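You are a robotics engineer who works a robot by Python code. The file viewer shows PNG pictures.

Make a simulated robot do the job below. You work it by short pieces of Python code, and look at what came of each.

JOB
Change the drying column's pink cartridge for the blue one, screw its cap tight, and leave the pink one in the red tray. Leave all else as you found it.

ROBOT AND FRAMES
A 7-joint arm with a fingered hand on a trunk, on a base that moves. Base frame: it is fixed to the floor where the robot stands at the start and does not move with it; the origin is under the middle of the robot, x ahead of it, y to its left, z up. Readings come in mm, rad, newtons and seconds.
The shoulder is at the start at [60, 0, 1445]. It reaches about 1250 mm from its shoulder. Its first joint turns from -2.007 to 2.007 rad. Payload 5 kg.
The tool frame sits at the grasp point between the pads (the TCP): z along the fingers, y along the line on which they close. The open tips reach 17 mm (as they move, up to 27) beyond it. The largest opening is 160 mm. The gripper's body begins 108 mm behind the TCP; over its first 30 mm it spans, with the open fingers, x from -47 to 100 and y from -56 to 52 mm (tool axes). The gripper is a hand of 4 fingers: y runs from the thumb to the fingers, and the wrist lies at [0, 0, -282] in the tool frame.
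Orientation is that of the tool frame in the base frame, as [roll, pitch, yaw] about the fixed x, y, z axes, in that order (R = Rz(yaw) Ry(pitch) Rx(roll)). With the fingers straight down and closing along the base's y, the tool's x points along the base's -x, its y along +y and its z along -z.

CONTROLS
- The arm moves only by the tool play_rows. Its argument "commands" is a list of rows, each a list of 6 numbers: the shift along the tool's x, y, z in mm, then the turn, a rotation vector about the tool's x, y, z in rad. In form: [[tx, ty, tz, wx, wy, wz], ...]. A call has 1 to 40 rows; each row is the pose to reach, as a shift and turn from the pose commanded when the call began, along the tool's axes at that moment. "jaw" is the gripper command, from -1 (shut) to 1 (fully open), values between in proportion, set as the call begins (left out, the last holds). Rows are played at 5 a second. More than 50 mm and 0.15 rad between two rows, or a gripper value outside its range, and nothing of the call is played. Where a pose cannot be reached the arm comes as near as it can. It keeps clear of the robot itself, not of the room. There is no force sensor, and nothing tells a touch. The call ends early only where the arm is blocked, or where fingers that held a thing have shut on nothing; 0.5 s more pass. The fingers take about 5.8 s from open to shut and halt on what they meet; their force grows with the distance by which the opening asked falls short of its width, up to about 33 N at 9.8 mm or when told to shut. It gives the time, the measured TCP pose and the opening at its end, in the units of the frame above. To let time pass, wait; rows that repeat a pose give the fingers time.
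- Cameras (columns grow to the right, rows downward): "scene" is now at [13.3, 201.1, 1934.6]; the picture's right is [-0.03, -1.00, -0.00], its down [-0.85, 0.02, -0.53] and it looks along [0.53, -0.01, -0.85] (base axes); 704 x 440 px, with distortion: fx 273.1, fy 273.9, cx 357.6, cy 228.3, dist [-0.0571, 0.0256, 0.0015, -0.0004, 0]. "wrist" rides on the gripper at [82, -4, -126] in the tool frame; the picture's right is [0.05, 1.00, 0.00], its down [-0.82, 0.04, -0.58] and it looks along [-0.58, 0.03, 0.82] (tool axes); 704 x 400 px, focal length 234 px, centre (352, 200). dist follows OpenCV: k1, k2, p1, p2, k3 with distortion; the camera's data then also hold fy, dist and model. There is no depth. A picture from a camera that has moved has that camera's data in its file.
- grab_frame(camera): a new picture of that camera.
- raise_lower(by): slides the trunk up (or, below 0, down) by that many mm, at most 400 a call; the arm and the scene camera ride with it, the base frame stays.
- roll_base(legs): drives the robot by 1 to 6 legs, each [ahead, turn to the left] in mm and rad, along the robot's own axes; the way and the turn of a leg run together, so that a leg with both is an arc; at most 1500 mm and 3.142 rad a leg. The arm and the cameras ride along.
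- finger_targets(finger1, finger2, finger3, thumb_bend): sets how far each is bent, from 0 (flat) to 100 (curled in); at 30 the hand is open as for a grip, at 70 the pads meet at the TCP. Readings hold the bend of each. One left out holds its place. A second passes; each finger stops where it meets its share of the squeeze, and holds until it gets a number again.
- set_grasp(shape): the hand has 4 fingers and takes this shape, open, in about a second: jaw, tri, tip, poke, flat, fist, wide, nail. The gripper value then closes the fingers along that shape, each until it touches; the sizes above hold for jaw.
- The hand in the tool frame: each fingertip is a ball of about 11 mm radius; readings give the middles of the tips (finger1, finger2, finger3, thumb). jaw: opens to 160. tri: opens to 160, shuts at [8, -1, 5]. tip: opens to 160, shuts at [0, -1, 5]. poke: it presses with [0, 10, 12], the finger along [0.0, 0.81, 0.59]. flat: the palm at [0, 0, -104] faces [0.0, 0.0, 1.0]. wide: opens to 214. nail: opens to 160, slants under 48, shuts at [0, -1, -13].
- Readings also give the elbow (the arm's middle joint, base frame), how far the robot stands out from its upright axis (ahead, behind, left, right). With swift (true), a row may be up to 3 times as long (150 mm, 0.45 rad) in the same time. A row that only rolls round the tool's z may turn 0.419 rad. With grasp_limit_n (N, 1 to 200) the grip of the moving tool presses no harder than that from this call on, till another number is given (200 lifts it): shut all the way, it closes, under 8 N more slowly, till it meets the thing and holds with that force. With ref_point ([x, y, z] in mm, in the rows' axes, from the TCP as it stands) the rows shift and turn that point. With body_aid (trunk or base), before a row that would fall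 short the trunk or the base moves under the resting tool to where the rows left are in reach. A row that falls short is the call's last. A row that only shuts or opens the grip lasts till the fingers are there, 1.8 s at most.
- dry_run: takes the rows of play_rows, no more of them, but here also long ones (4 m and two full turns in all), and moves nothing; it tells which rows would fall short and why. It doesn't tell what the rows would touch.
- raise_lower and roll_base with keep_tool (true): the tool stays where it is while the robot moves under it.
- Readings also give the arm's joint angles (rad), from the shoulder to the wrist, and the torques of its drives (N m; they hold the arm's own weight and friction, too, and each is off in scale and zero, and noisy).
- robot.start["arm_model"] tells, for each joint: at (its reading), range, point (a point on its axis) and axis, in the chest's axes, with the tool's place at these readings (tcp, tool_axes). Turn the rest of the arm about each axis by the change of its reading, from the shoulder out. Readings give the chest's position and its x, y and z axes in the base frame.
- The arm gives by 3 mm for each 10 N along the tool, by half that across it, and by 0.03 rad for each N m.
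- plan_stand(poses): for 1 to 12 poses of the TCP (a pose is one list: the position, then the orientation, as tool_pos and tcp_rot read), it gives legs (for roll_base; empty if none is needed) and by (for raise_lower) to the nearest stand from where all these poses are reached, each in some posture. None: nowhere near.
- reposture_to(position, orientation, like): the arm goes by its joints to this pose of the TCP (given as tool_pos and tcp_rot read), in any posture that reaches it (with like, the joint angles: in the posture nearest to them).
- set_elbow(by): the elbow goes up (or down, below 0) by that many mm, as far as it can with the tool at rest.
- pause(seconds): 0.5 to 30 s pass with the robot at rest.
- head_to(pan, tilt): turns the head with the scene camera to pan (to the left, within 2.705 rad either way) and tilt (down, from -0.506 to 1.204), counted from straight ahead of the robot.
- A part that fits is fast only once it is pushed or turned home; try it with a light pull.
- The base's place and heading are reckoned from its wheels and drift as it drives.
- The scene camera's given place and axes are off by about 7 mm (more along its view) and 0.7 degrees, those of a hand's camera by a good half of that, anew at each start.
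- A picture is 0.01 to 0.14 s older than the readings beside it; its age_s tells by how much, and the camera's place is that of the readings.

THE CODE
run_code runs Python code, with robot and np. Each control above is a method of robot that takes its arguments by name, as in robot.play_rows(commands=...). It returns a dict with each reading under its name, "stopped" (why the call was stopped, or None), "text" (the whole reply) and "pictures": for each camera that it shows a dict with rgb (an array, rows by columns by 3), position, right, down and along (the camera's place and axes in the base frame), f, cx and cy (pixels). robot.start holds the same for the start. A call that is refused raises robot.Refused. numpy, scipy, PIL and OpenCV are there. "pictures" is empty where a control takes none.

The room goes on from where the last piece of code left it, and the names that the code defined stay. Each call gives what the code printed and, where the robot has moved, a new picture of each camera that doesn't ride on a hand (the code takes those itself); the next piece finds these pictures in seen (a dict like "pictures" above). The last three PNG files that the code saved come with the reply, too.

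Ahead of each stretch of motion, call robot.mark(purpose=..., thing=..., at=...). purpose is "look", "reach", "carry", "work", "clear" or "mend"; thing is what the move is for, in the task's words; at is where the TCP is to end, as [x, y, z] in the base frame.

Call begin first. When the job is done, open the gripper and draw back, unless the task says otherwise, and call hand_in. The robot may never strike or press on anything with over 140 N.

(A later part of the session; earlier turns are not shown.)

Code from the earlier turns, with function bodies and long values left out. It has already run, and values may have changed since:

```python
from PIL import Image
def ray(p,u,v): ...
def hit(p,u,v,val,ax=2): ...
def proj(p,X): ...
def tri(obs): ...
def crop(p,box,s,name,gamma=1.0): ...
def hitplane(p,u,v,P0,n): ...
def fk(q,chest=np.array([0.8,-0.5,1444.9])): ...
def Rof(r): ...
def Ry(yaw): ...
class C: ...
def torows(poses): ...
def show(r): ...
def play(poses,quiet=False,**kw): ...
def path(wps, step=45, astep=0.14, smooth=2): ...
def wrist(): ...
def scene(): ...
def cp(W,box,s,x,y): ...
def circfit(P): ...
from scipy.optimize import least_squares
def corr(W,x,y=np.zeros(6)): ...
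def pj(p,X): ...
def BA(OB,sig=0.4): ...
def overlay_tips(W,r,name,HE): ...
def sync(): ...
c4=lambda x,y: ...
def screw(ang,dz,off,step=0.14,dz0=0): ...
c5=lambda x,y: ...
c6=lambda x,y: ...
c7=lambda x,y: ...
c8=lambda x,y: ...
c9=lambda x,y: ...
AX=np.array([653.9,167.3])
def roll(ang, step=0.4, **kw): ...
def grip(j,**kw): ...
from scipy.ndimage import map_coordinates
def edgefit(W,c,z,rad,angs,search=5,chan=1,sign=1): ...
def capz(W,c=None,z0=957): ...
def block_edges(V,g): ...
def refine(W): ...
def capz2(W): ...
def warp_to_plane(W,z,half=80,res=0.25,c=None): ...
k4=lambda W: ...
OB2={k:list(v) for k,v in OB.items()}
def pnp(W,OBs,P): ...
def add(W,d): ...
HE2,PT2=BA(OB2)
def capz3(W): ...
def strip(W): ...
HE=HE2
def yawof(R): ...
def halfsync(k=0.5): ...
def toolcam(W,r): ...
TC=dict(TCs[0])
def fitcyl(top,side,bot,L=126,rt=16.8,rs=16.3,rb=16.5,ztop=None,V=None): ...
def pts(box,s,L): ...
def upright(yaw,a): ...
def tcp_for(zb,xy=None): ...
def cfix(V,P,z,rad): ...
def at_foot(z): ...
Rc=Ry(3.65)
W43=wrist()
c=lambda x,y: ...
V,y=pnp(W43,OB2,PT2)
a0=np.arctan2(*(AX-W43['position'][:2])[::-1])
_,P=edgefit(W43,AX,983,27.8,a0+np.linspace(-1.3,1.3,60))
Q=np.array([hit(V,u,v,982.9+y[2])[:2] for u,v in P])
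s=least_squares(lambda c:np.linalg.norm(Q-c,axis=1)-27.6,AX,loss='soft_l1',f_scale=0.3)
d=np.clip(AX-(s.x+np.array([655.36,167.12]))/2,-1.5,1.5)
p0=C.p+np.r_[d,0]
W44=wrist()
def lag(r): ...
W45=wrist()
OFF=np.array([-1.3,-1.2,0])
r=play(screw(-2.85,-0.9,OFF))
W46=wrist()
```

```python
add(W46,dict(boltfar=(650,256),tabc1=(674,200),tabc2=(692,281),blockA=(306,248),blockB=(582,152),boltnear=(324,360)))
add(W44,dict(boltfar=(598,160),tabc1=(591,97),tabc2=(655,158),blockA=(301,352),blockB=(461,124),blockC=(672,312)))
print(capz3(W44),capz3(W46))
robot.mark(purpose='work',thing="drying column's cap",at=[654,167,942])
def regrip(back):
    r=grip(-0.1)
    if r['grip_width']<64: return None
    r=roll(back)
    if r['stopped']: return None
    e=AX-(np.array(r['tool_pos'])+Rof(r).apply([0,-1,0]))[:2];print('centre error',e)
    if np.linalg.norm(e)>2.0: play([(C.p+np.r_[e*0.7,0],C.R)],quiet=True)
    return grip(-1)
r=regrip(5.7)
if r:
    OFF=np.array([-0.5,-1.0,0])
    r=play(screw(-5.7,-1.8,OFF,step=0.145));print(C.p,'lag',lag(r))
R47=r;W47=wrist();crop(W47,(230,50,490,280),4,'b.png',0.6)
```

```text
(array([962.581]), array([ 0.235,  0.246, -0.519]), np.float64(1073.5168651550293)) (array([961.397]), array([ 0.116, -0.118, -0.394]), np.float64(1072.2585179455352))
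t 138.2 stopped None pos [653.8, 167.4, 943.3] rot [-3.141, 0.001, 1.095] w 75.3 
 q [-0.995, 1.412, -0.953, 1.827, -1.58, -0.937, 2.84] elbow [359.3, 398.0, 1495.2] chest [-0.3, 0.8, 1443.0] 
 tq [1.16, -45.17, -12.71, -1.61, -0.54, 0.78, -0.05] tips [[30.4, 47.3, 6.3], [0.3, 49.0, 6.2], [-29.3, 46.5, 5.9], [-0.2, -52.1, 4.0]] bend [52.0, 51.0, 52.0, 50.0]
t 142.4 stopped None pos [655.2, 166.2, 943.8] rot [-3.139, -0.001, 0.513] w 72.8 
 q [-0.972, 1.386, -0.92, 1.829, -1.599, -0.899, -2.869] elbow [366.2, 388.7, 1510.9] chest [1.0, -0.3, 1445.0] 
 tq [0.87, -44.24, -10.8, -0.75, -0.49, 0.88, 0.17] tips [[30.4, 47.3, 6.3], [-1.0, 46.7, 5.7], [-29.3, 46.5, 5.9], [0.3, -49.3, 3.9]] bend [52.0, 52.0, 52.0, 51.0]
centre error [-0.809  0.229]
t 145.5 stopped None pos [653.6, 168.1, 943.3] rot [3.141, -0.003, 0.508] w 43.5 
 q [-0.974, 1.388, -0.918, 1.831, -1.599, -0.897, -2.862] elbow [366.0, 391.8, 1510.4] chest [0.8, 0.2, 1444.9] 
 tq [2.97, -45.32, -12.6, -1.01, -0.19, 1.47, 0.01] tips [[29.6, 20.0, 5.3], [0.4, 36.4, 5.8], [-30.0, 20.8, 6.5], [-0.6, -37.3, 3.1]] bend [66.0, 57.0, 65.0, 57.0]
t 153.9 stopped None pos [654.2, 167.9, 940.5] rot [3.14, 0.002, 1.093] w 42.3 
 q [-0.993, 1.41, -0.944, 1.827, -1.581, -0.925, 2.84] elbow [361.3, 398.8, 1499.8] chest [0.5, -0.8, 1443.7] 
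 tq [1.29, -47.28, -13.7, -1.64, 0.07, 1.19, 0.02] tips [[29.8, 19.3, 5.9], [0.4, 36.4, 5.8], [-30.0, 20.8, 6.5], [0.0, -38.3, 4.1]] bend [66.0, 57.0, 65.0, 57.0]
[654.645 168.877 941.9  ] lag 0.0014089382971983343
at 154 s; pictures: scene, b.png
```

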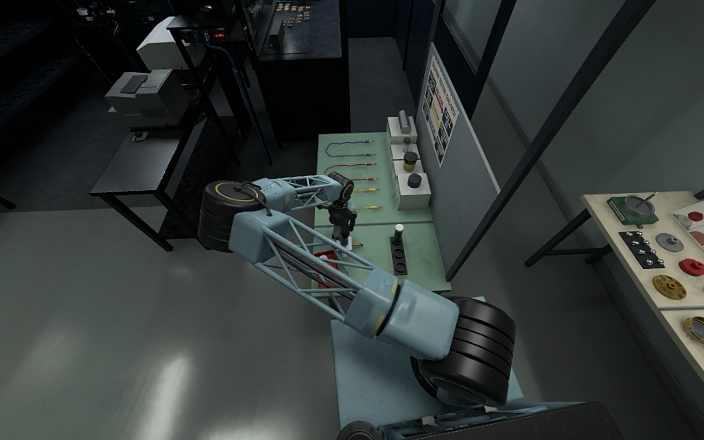

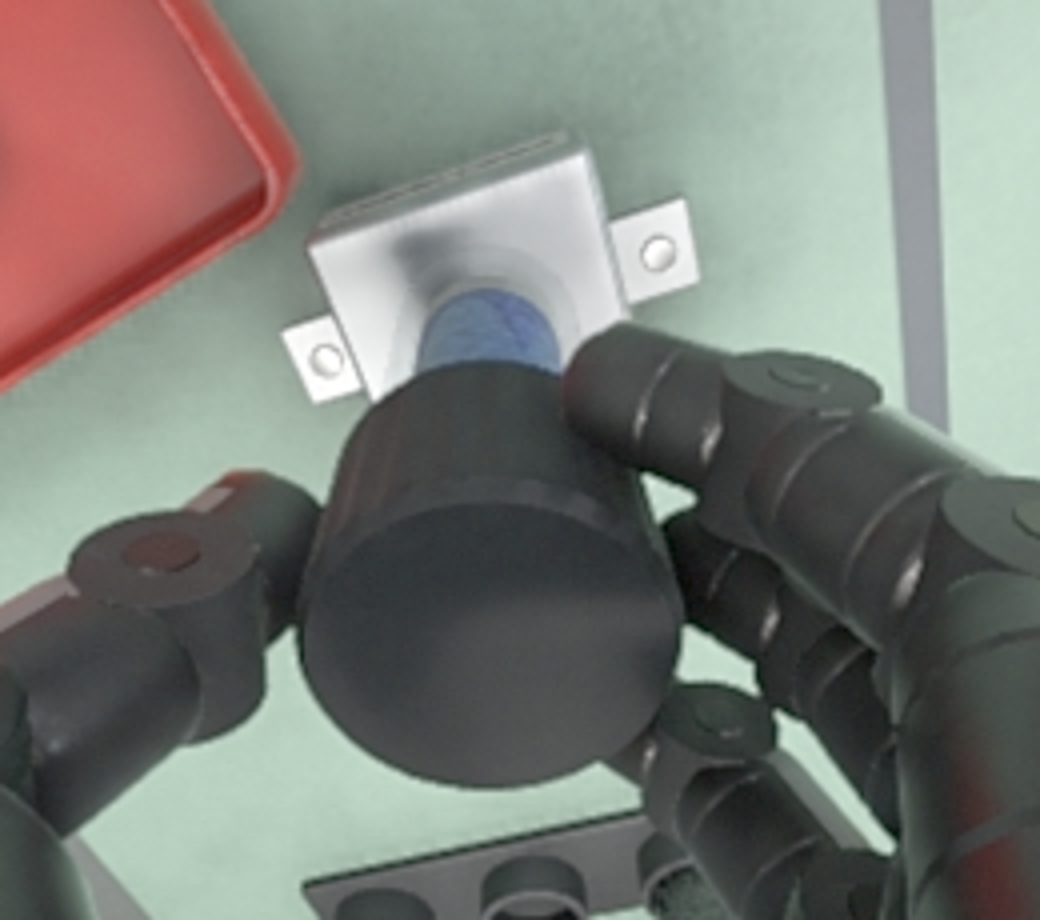

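```python
add(W47,dict(boltfar=(658,254),tabc1=(684,196),tabc2=(702,279),blockA=(306,247),blockB=(587,149),boltnear=(326,361)))
print(capz3(W47))
robot.mark(purpose='work',thing="drying column's cap",at=[654,167,940])
r=regrip(5.7)
if r:
    r=play(screw(-4.7,-1.7,OFF,step=0.145));print(C.p,'lag',lag(r))
    if not r['stopped'] and r['joint torques'][6]<0.5:
        r=play(screw(-1.0,-0.3,OFF,step=0.145));print(C.p,'lag',lag(r))
R48=r;W48=wrist();crop(W48,(230,50,490,280),4,'b.png',0.6)
```

```text
(array([958.964]), array([ 0.902, -0.031,  0.474]), np.float64(1065.5154133438728))
t 155.6 stopped None pos [654.3, 168.4, 941.4] rot [3.14, 0.002, 1.093] w 74.6 
 q [-0.993, 1.408, -0.944, 1.827, -1.583, -0.925, 2.841] elbow [362.5, 394.9, 1500.3] chest [0.5, -0.8, 1443.7] 
 tq [2.91, -44.1, -11.21, -1.12, -0.35, 0.88, 0.18] tips [[30.0, 46.2, 5.6], [0.0, 48.8, 6.2], [-30.3, 47.4, 6.4], [0.8, -50.6, 4.4]] bend [52.0, 51.0, 52.0, 51.0]
t 159.8 stopped None pos [655.7, 168.5, 941.9] rot [3.137, 0.002, 0.513] w 73.0 
 q [-0.976, 1.391, -0.922, 1.824, -1.606, -0.899, -2.859] elbow [367.5, 392.5, 1508.6] chest [0.9, 0.4, 1444.9] 
 tq [0.94, -45.08, -12.15, 0.31, -0.3, 1.09, 0.21] tips [[30.3, 47.3, 5.6], [-0.5, 46.8, 7.2], [-30.3, 47.4, 6.4], [0.2, -50.7, 3.2]] bend [52.0, 52.0, 52.0, 51.0]
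centre error [-1.309 -2.071]
t 163.3 stopped None pos [653.8, 165.8, 941.1] rot [3.136, 0.002, 0.512] w 41.7 
 q [-0.976, 1.391, -0.92, 1.829, -1.6, -0.895, -2.862] elbow [362.3, 388.3, 1510.2] chest [1.0, 0.4, 1444.8] 
 tq [1.36, -44.14, -11.36, -0.33, -0.45, 0.83, -0.06] tips [[30.0, 21.0, 5.8], [0.3, 36.2, 6.2], [-30.1, 19.7, 6.4], [0.8, -38.5, 3.6]] bend [65.0, 57.0, 66.0, 57.0]
t 170.4 stopped None pos [654.4, 167.3, 939.0] rot [3.14, 0.003, 2.091] w 41.0 
 q [-0.99, 1.408, -0.939, 1.829, -1.58, -0.916, 1.838] elbow [362.0, 398.4, 1499.6] chest [-0.5, 0.4, 1444.2] 
 tq [1.93, -45.85, -11.94, -1.03, -0.36, 0.71, -0.03] tips [[30.5, 19.7, 5.3], [0.3, 36.2, 6.2], [-30.1, 19.7, 6.4], [0.8, -38.5, 3.6]] bend [66.0, 58.0, 66.0, 57.0]
[653.424 168.988 940.2  ] lag -0.0005902640396434513
t 172.1 stopped None pos [655.2, 167.6, 940.3] rot [3.135, 0.002, 1.093] w 40.5 
 q [-0.991, 1.414, -0.941, 1.827, -1.576, -0.918, 2.838] elbow [361.3, 396.1, 1499.7] chest [0.4, 0.8, 1444.7] 
 tq [0.73, -44.64, -10.82, -0.5, -0.11, 0.54, 0.01] tips [[30.5, 19.7, 5.3], [0.3, 36.2, 6.2], [-30.1, 19.7, 6.4], [0.8, -38.5, 3.6]] bend [66.0, 58.0, 66.0, 57.0]
[653.923 168.04  939.9  ] lag 0.0014139334973820963
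at 172 s; pictures: scene, b.png
```

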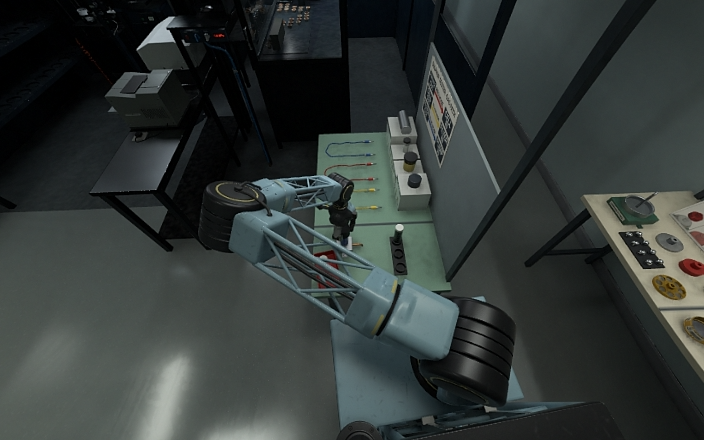

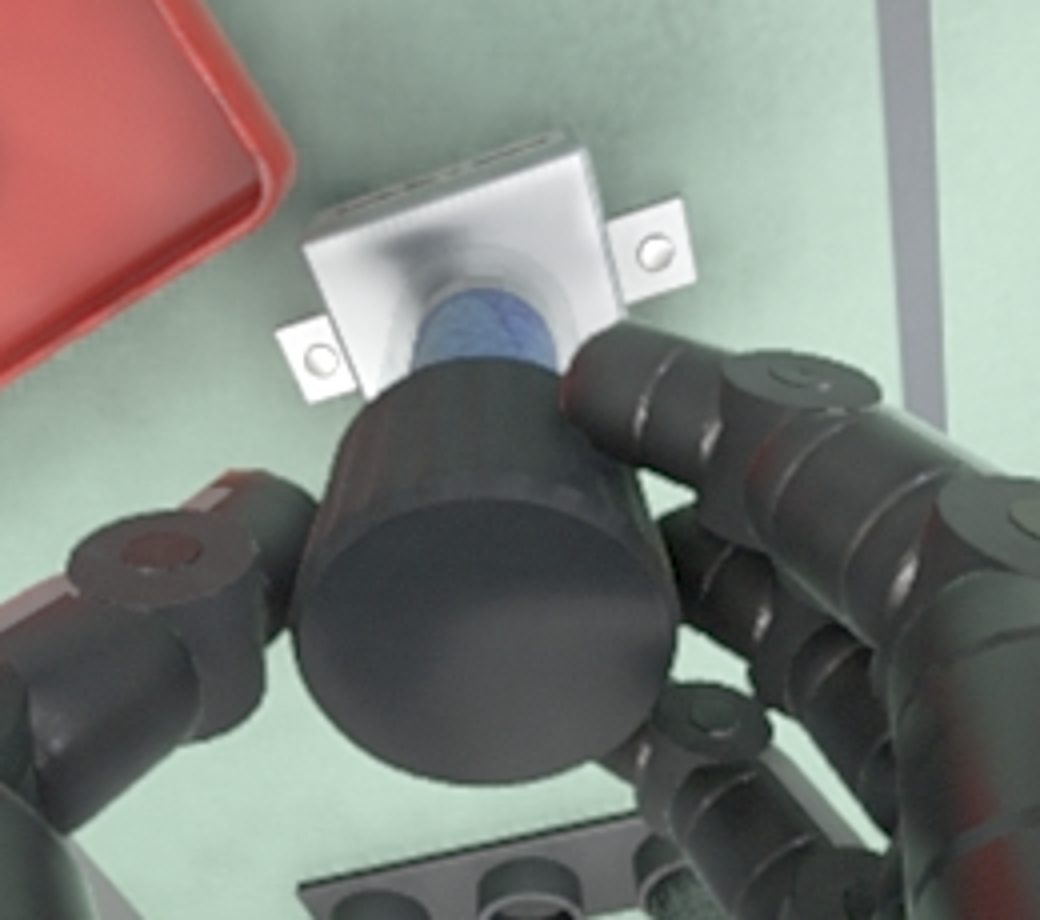

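```python
add(W48,dict(boltfar=(654,253),tabc1=(680,195),tabc2=(698,279),blockA=(301,246),blockB=(583,148),boltnear=(321,361)))
print(capz3(W48))
robot.mark(purpose='work',thing="drying column's cap",at=[654,167,939])
r=regrip(4.4)
TW=[wrist()]
if r:
    for a in (1.2,0.7,0.7):
        r=play(screw(-a,-0.32*a,OFF,step=0.14));print(C.p,'lag',lag(r));TW.append(wrist())
        if r['stopped'] or abs(r['joint torques'][6]-0.1)>0.35 or abs(lag(r))>0.012: break
R49=r;W49=TW[-1];crop(W49,(230,50,490,280),4,'b.png',0.6)
Image.fromarray(np.hstack([strip(w) for w in TW])).save('a.png')
```

```text
(array([958.166]), array([ 0.351, -1.06 ,  0.015]), np.float64(1065.1500504619248))
t 173.8 stopped None pos [654.4, 167.8, 938.6] rot [3.137, 0.004, 1.096] w 75.3 
 q [-0.991, 1.412, -0.941, 1.826, -1.578, -0.92, 2.838] elbow [361.3, 396.1, 1499.7] chest [0.4, 0.9, 1444.7] 
 tq [1.51, -44.12, -11.69, -1.1, -0.39, 0.83, 0.0] tips [[29.3, 46.6, 6.1], [-0.8, 48.4, 6.5], [-30.1, 47.7, 6.4], [-0.1, -52.2, 2.8]] bend [52.0, 51.0, 52.0, 51.0]
t 177.1 stopped None pos [652.3, 166.9, 940.1] rot [3.138, -0.002, -0.785] w 72.7 
 q [-0.983, 1.401, -0.929, 1.826, -1.595, -0.909, -1.562] elbow [362.9, 394.4, 1505.0] chest [0.6, 0.8, 1444.9] 
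 tq [1.13, -44.6, -11.37, -1.24, -0.65, 0.77, 0.06] tips [[29.3, 46.6, 6.1], [-1.3, 46.8, 6.4], [-30.1, 47.7, 6.4], [0.6, -49.0, 3.8]] bend [52.0, 52.0, 52.0, 52.0]
centre error [ 0.893 -0.307]
t 179.6 stopped None pos [652.4, 166.5, 938.7] rot [3.135, -0.001, -0.79] w 42.3 
 q [-0.983, 1.403, -0.929, 1.824, -1.597, -0.909, -1.552] elbow [362.2, 394.9, 1502.5] chest [0.6, 0.9, 1444.9] 
 tq [0.51, -44.13, -11.3, -1.65, -0.62, 0.76, -0.08] tips [[30.1, 20.5, 6.5], [0.1, 36.0, 5.9], [-29.9, 19.3, 6.1], [0.5, -37.8, 3.2]] bend [65.0, 57.0, 66.0, 57.0]
t 181.8 stopped None pos [652.8, 166.8, 938.5] rot [3.14, 0.0, -1.994] w 41.9 
 q [-0.983, 1.403, -0.93, 1.826, -1.588, -0.913, -0.36] elbow [362.2, 394.9, 1502.5] chest [0.9, 0.8, 1444.7] 
 tq [-0.43, -44.96, -11.4, -1.94, -0.34, 0.44, -0.04] tips [[30.1, 20.5, 6.5], [0.1, 36.0, 5.9], [-29.9, 19.3, 6.1], [0.5, -37.8, 3.2]] bend [65.0, 57.0, 66.0, 56.0]
[653.166 169.05  939.516] lag -0.002407345901344688
t 183.1 stopped None pos [652.5, 166.8, 938.4] rot [3.138, -0.001, -2.66] w 41.2 
 q [-0.986, 1.412, -0.937, 1.826, -1.578, -0.925, 0.305] elbow [362.9, 397.6, 1497.9] chest [0.3, 0.7, 1444.7] 
 tq [0.75, -47.6, -11.58, -2.17, 1.23, 0.38, 1.35] tips [[29.6, 20.0, 6.3], [-0.3, 35.1, 5.9], [-30.1, 20.3, 6.5], [0.5, -37.8, 3.2]] bend [66.0, 58.0, 65.0, 56.0]
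[653.398 169.781 939.292] lag 0.03159082064810958
at 183 s; pictures: scene, b.png, a.png
```

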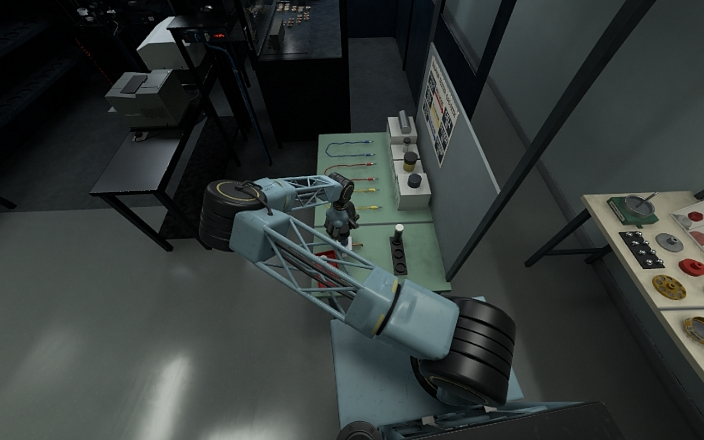

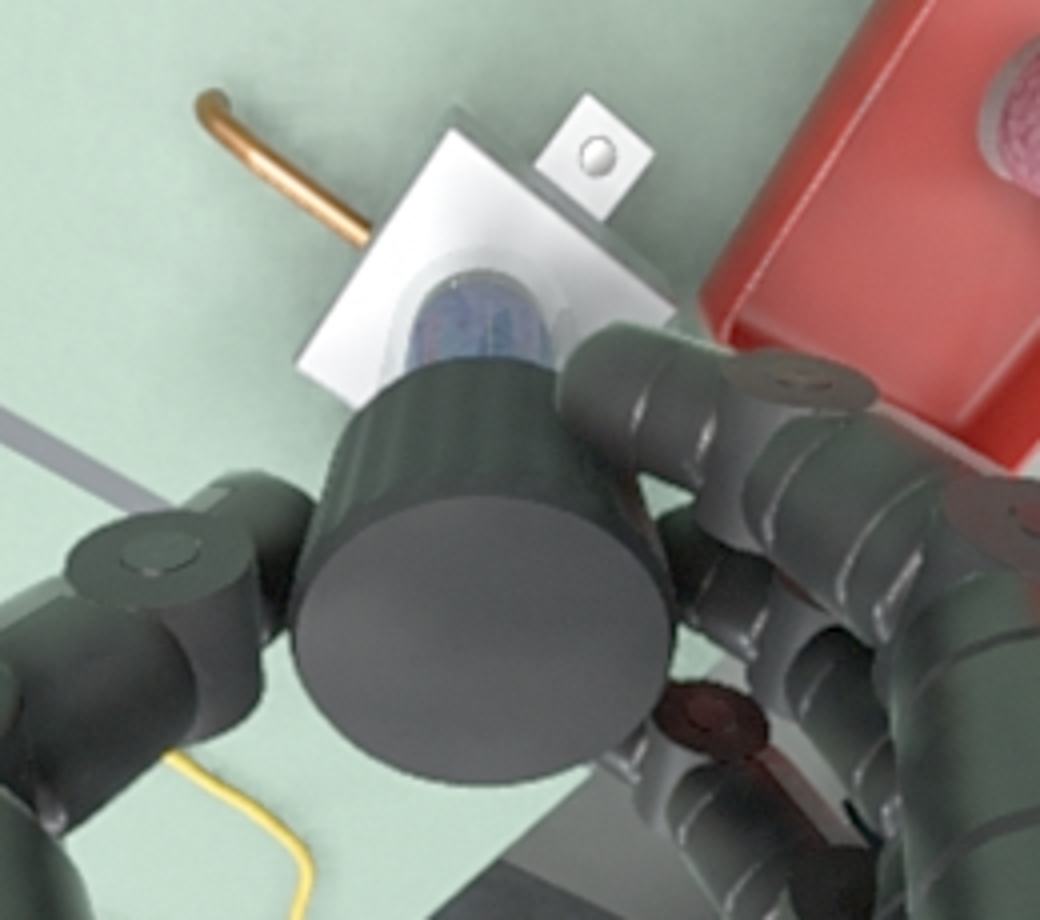

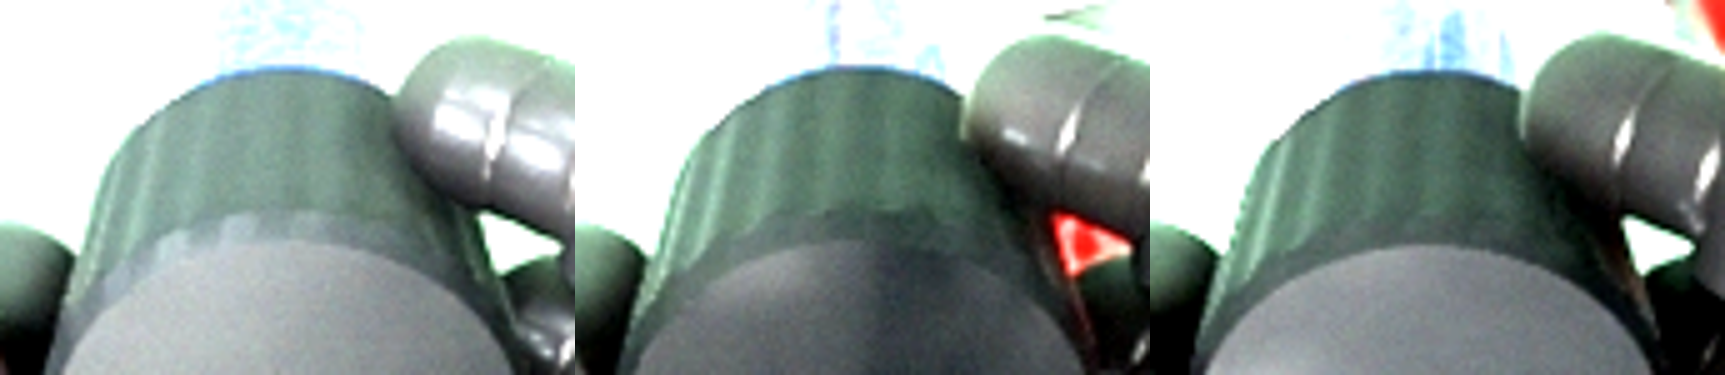

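```python
r=play(screw(-0.12,0,OFF,step=0.06));print(C.p,'lag',lag(r));TW.append(wrist())
R50=r;W50=TW[-1]
def ribs(W,rr):
    # brightness round the cap's side, against the angle in the base frame
    V=corr(W,HE);c=np.array(rr['tool_pos'])+Rof(rr).apply([-0.3,-1,0])
    T=TC;an=np.linspace(-1.1,0.3,141);prof=[]
    for a in an:
        q=np.array([pj(T,np.array([-0.3+27.6*np.cos(a),-1+27.6*np.sin(a),z])) for z in np.linspace(-8,20,30)])
        prof.append(map_coordinates(W['rgb'][:,:,1].astype(float),[q[:,1]-.5,q[:,0]-.5],order=1).mean())
    from scipy.ndimage import gaussian_filter1d
    prof=np.array(prof);return an,prof-gaussian_filter1d(prof,14)
for W,rr in ((TW[1],R49),(W49,R49),(W50,R50)):
    an,pf=ribs(W,rr);N=np.arange(16,40);F=np.array([(pf*np.hanning(141)*np.exp(-1j*k*an)).sum() for k in N])
    print(N[abs(F).argmax()],'phase/24',np.angle(F[8])/24)
Image.fromarray(np.vstack([strip(w) for w in TW[1:]])).save('a.png')
add(W49,dict(boltnear=(597,157),blockD=(453,128),blockC=(293,366),blockA=(679,316)));print(capz3(W49))
```

```text
t 183.8 stopped None pos [652.1, 166.5, 939.8] rot [3.136, -0.001, -2.77] w 41.2 
 q [-0.986, 1.408, -0.935, 1.827, -1.578, -0.923, 0.412] elbow [362.7, 394.5, 1499.1] chest [0.4, 0.5, 1444.6] 
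 tq [0.75, -48.68, -11.3, -2.99, 1.54, 0.33, 1.52] tips [[29.9, 17.2, 5.4], [-0.3, 35.1, 5.9], [-30.2, 21.2, 7.5], [0.5, -37.8, 3.2]] bend [67.0, 58.0, 65.0, 56.0]
[653.486 169.882 939.292] lag 0.04158974538000063
22 phase/24 -0.08197050415945682
22 phase/24 0.0383184933608947
23 phase/24 0.12715781067474557
(array([956.421]), array([-0.023, -0.578, -0.743]), np.float64(1063.6033931871377))
at 184 s; pictures: scene, a.png
```

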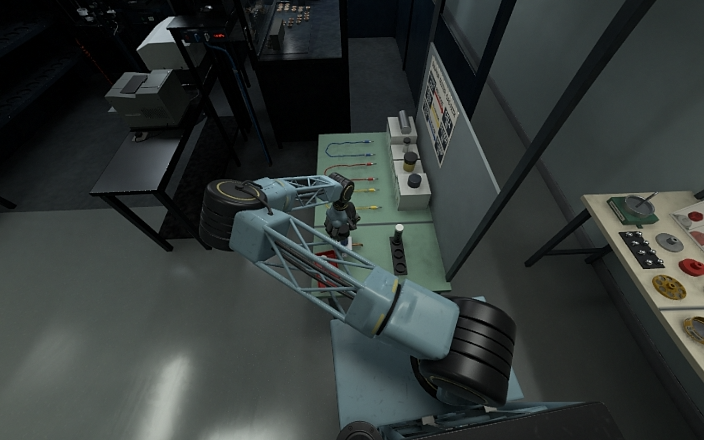

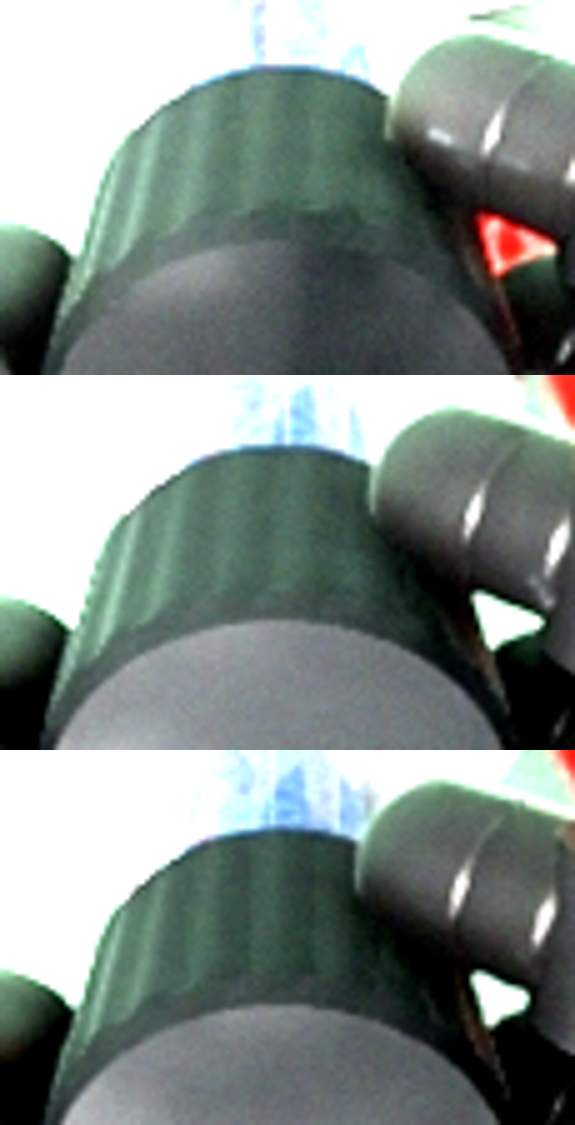

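```python
robot.mark(purpose='clear',thing="drying column's cap",at=[640,120,1110])
r=grip(0.0)
if r['grip_width']>64:
    r=play(path([(C.p+[0,-1,60],C.R),([640,120,1110],C.R)],step=30),jaw=0.5)
W51=wrist();crop(W51,(0,0,704,400),2,'c.png',0.8)
S9=scene();crop(S9,(300,160,450,310),7,'a.png')
```

```text
t 185.7 stopped None pos [652.7, 169.3, 939.0] rot [3.137, -0.001, -2.805] w 82.1 
 q [-0.986, 1.408, -0.937, 1.826, -1.581, -0.923, 0.454] elbow [363.2, 394.2, 1500.8] chest [0.5, 0.9, 1444.6] 
 tq [1.23, -44.92, -11.98, -0.8, -0.39, 0.81, 0.14] tips [[29.8, 49.8, 6.1], [0.5, 51.1, 6.3], [-30.0, 48.7, 6.3], [-0.2, -55.5, 4.6]] bend [50.0, 50.0, 50.0, 49.0]
t 187.6 stopped None pos [639.2, 118.0, 1110.4] rot [-3.141, 0.001, -2.813] w 119.8 
 q [-1.033, 1.183, -1.143, 1.998, -1.785, -1.038, 0.422] elbow [333.7, 384.4, 1615.4] chest [-0.8, -0.1, 1444.9] 
 tq [0.33, -39.95, -13.0, -2.94, -0.61, 0.67, 0.1] tips [[30.0, 70.6, 6.1], [-0.1, 69.9, 7.6], [-30.1, 71.1, 7.1], [0.3, -72.2, 4.6]] bend [40.0, 40.0, 40.0, 40.0]
at 188 s; pictures: scene, c.png, a.png
```

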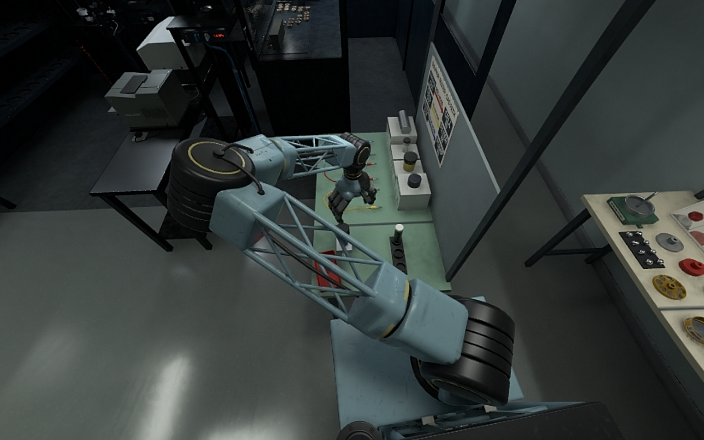

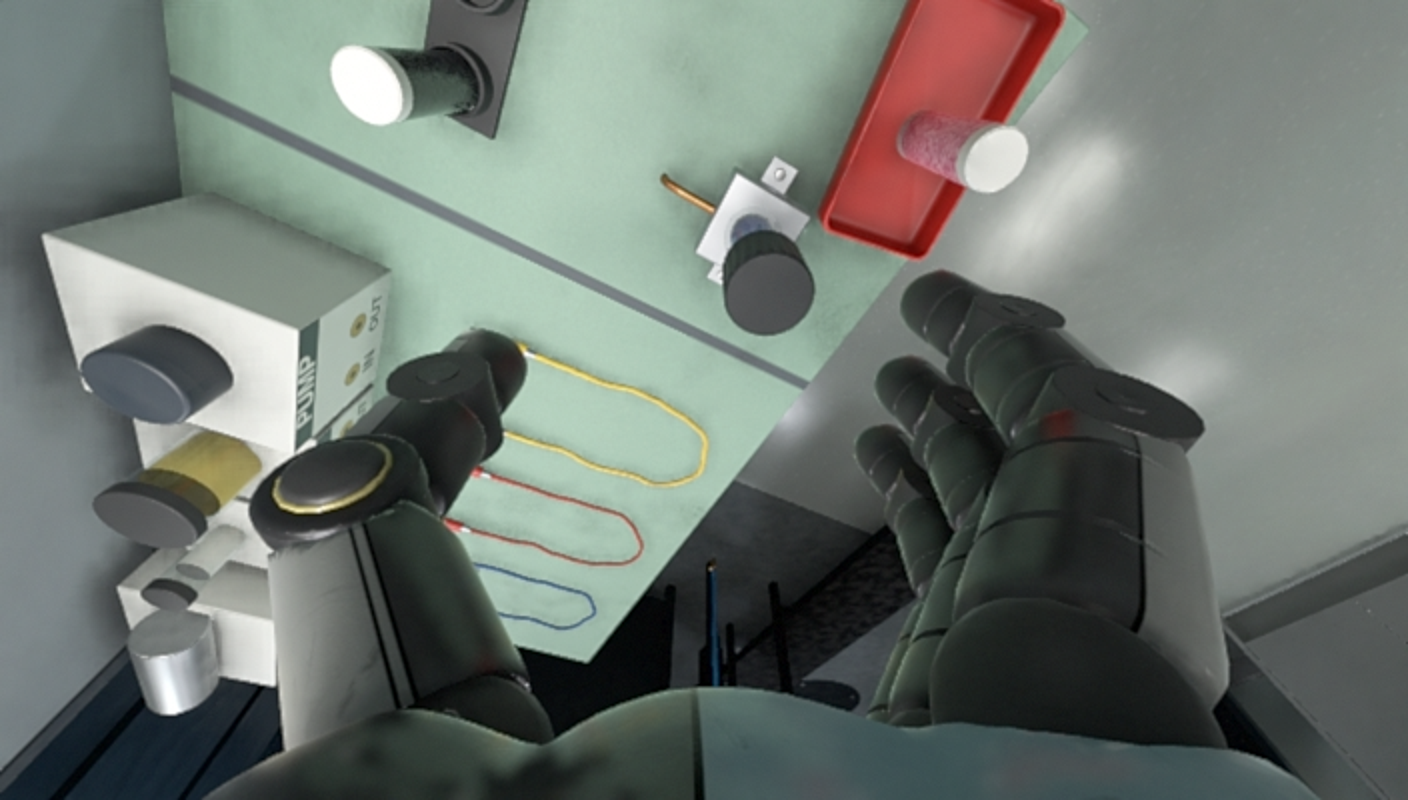

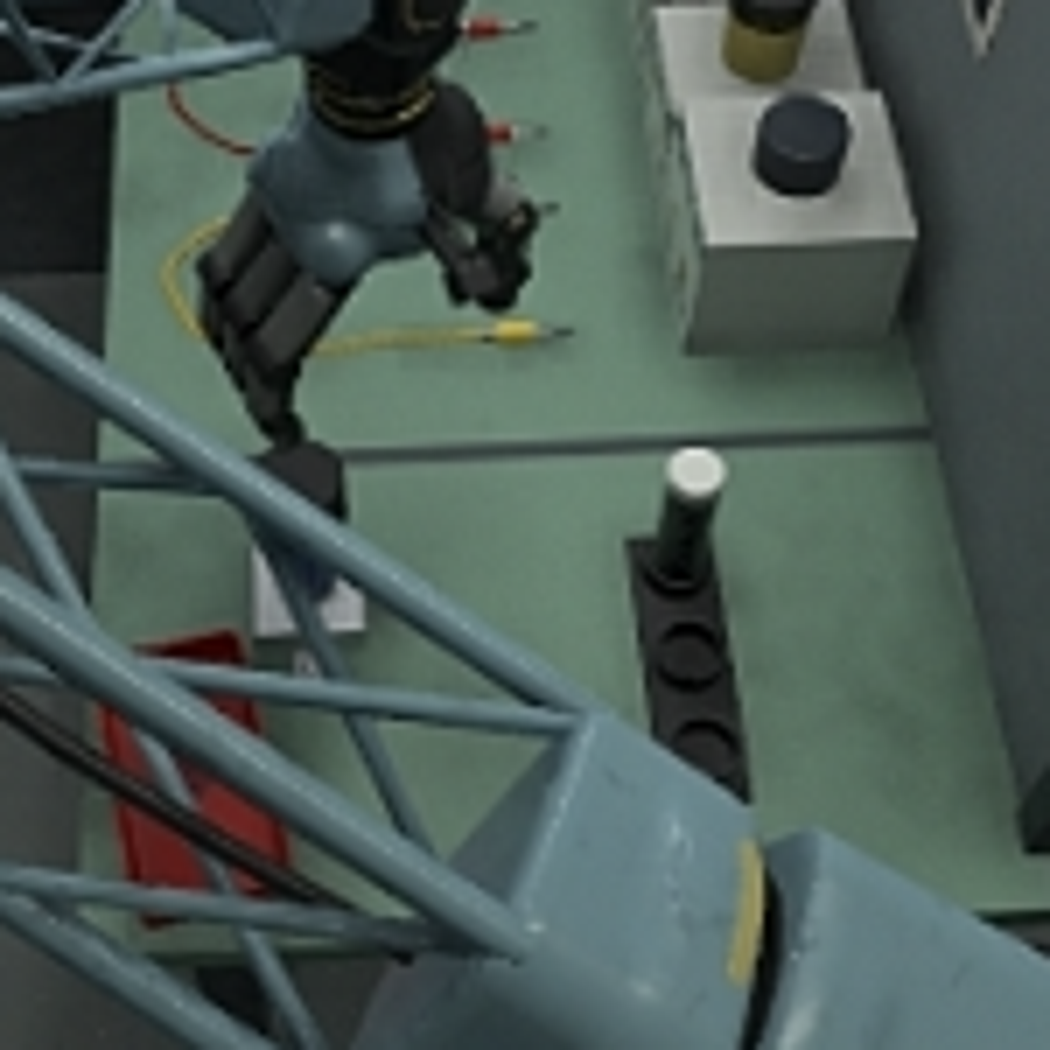

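Request:
hand_in()

```text
Handed in.
```

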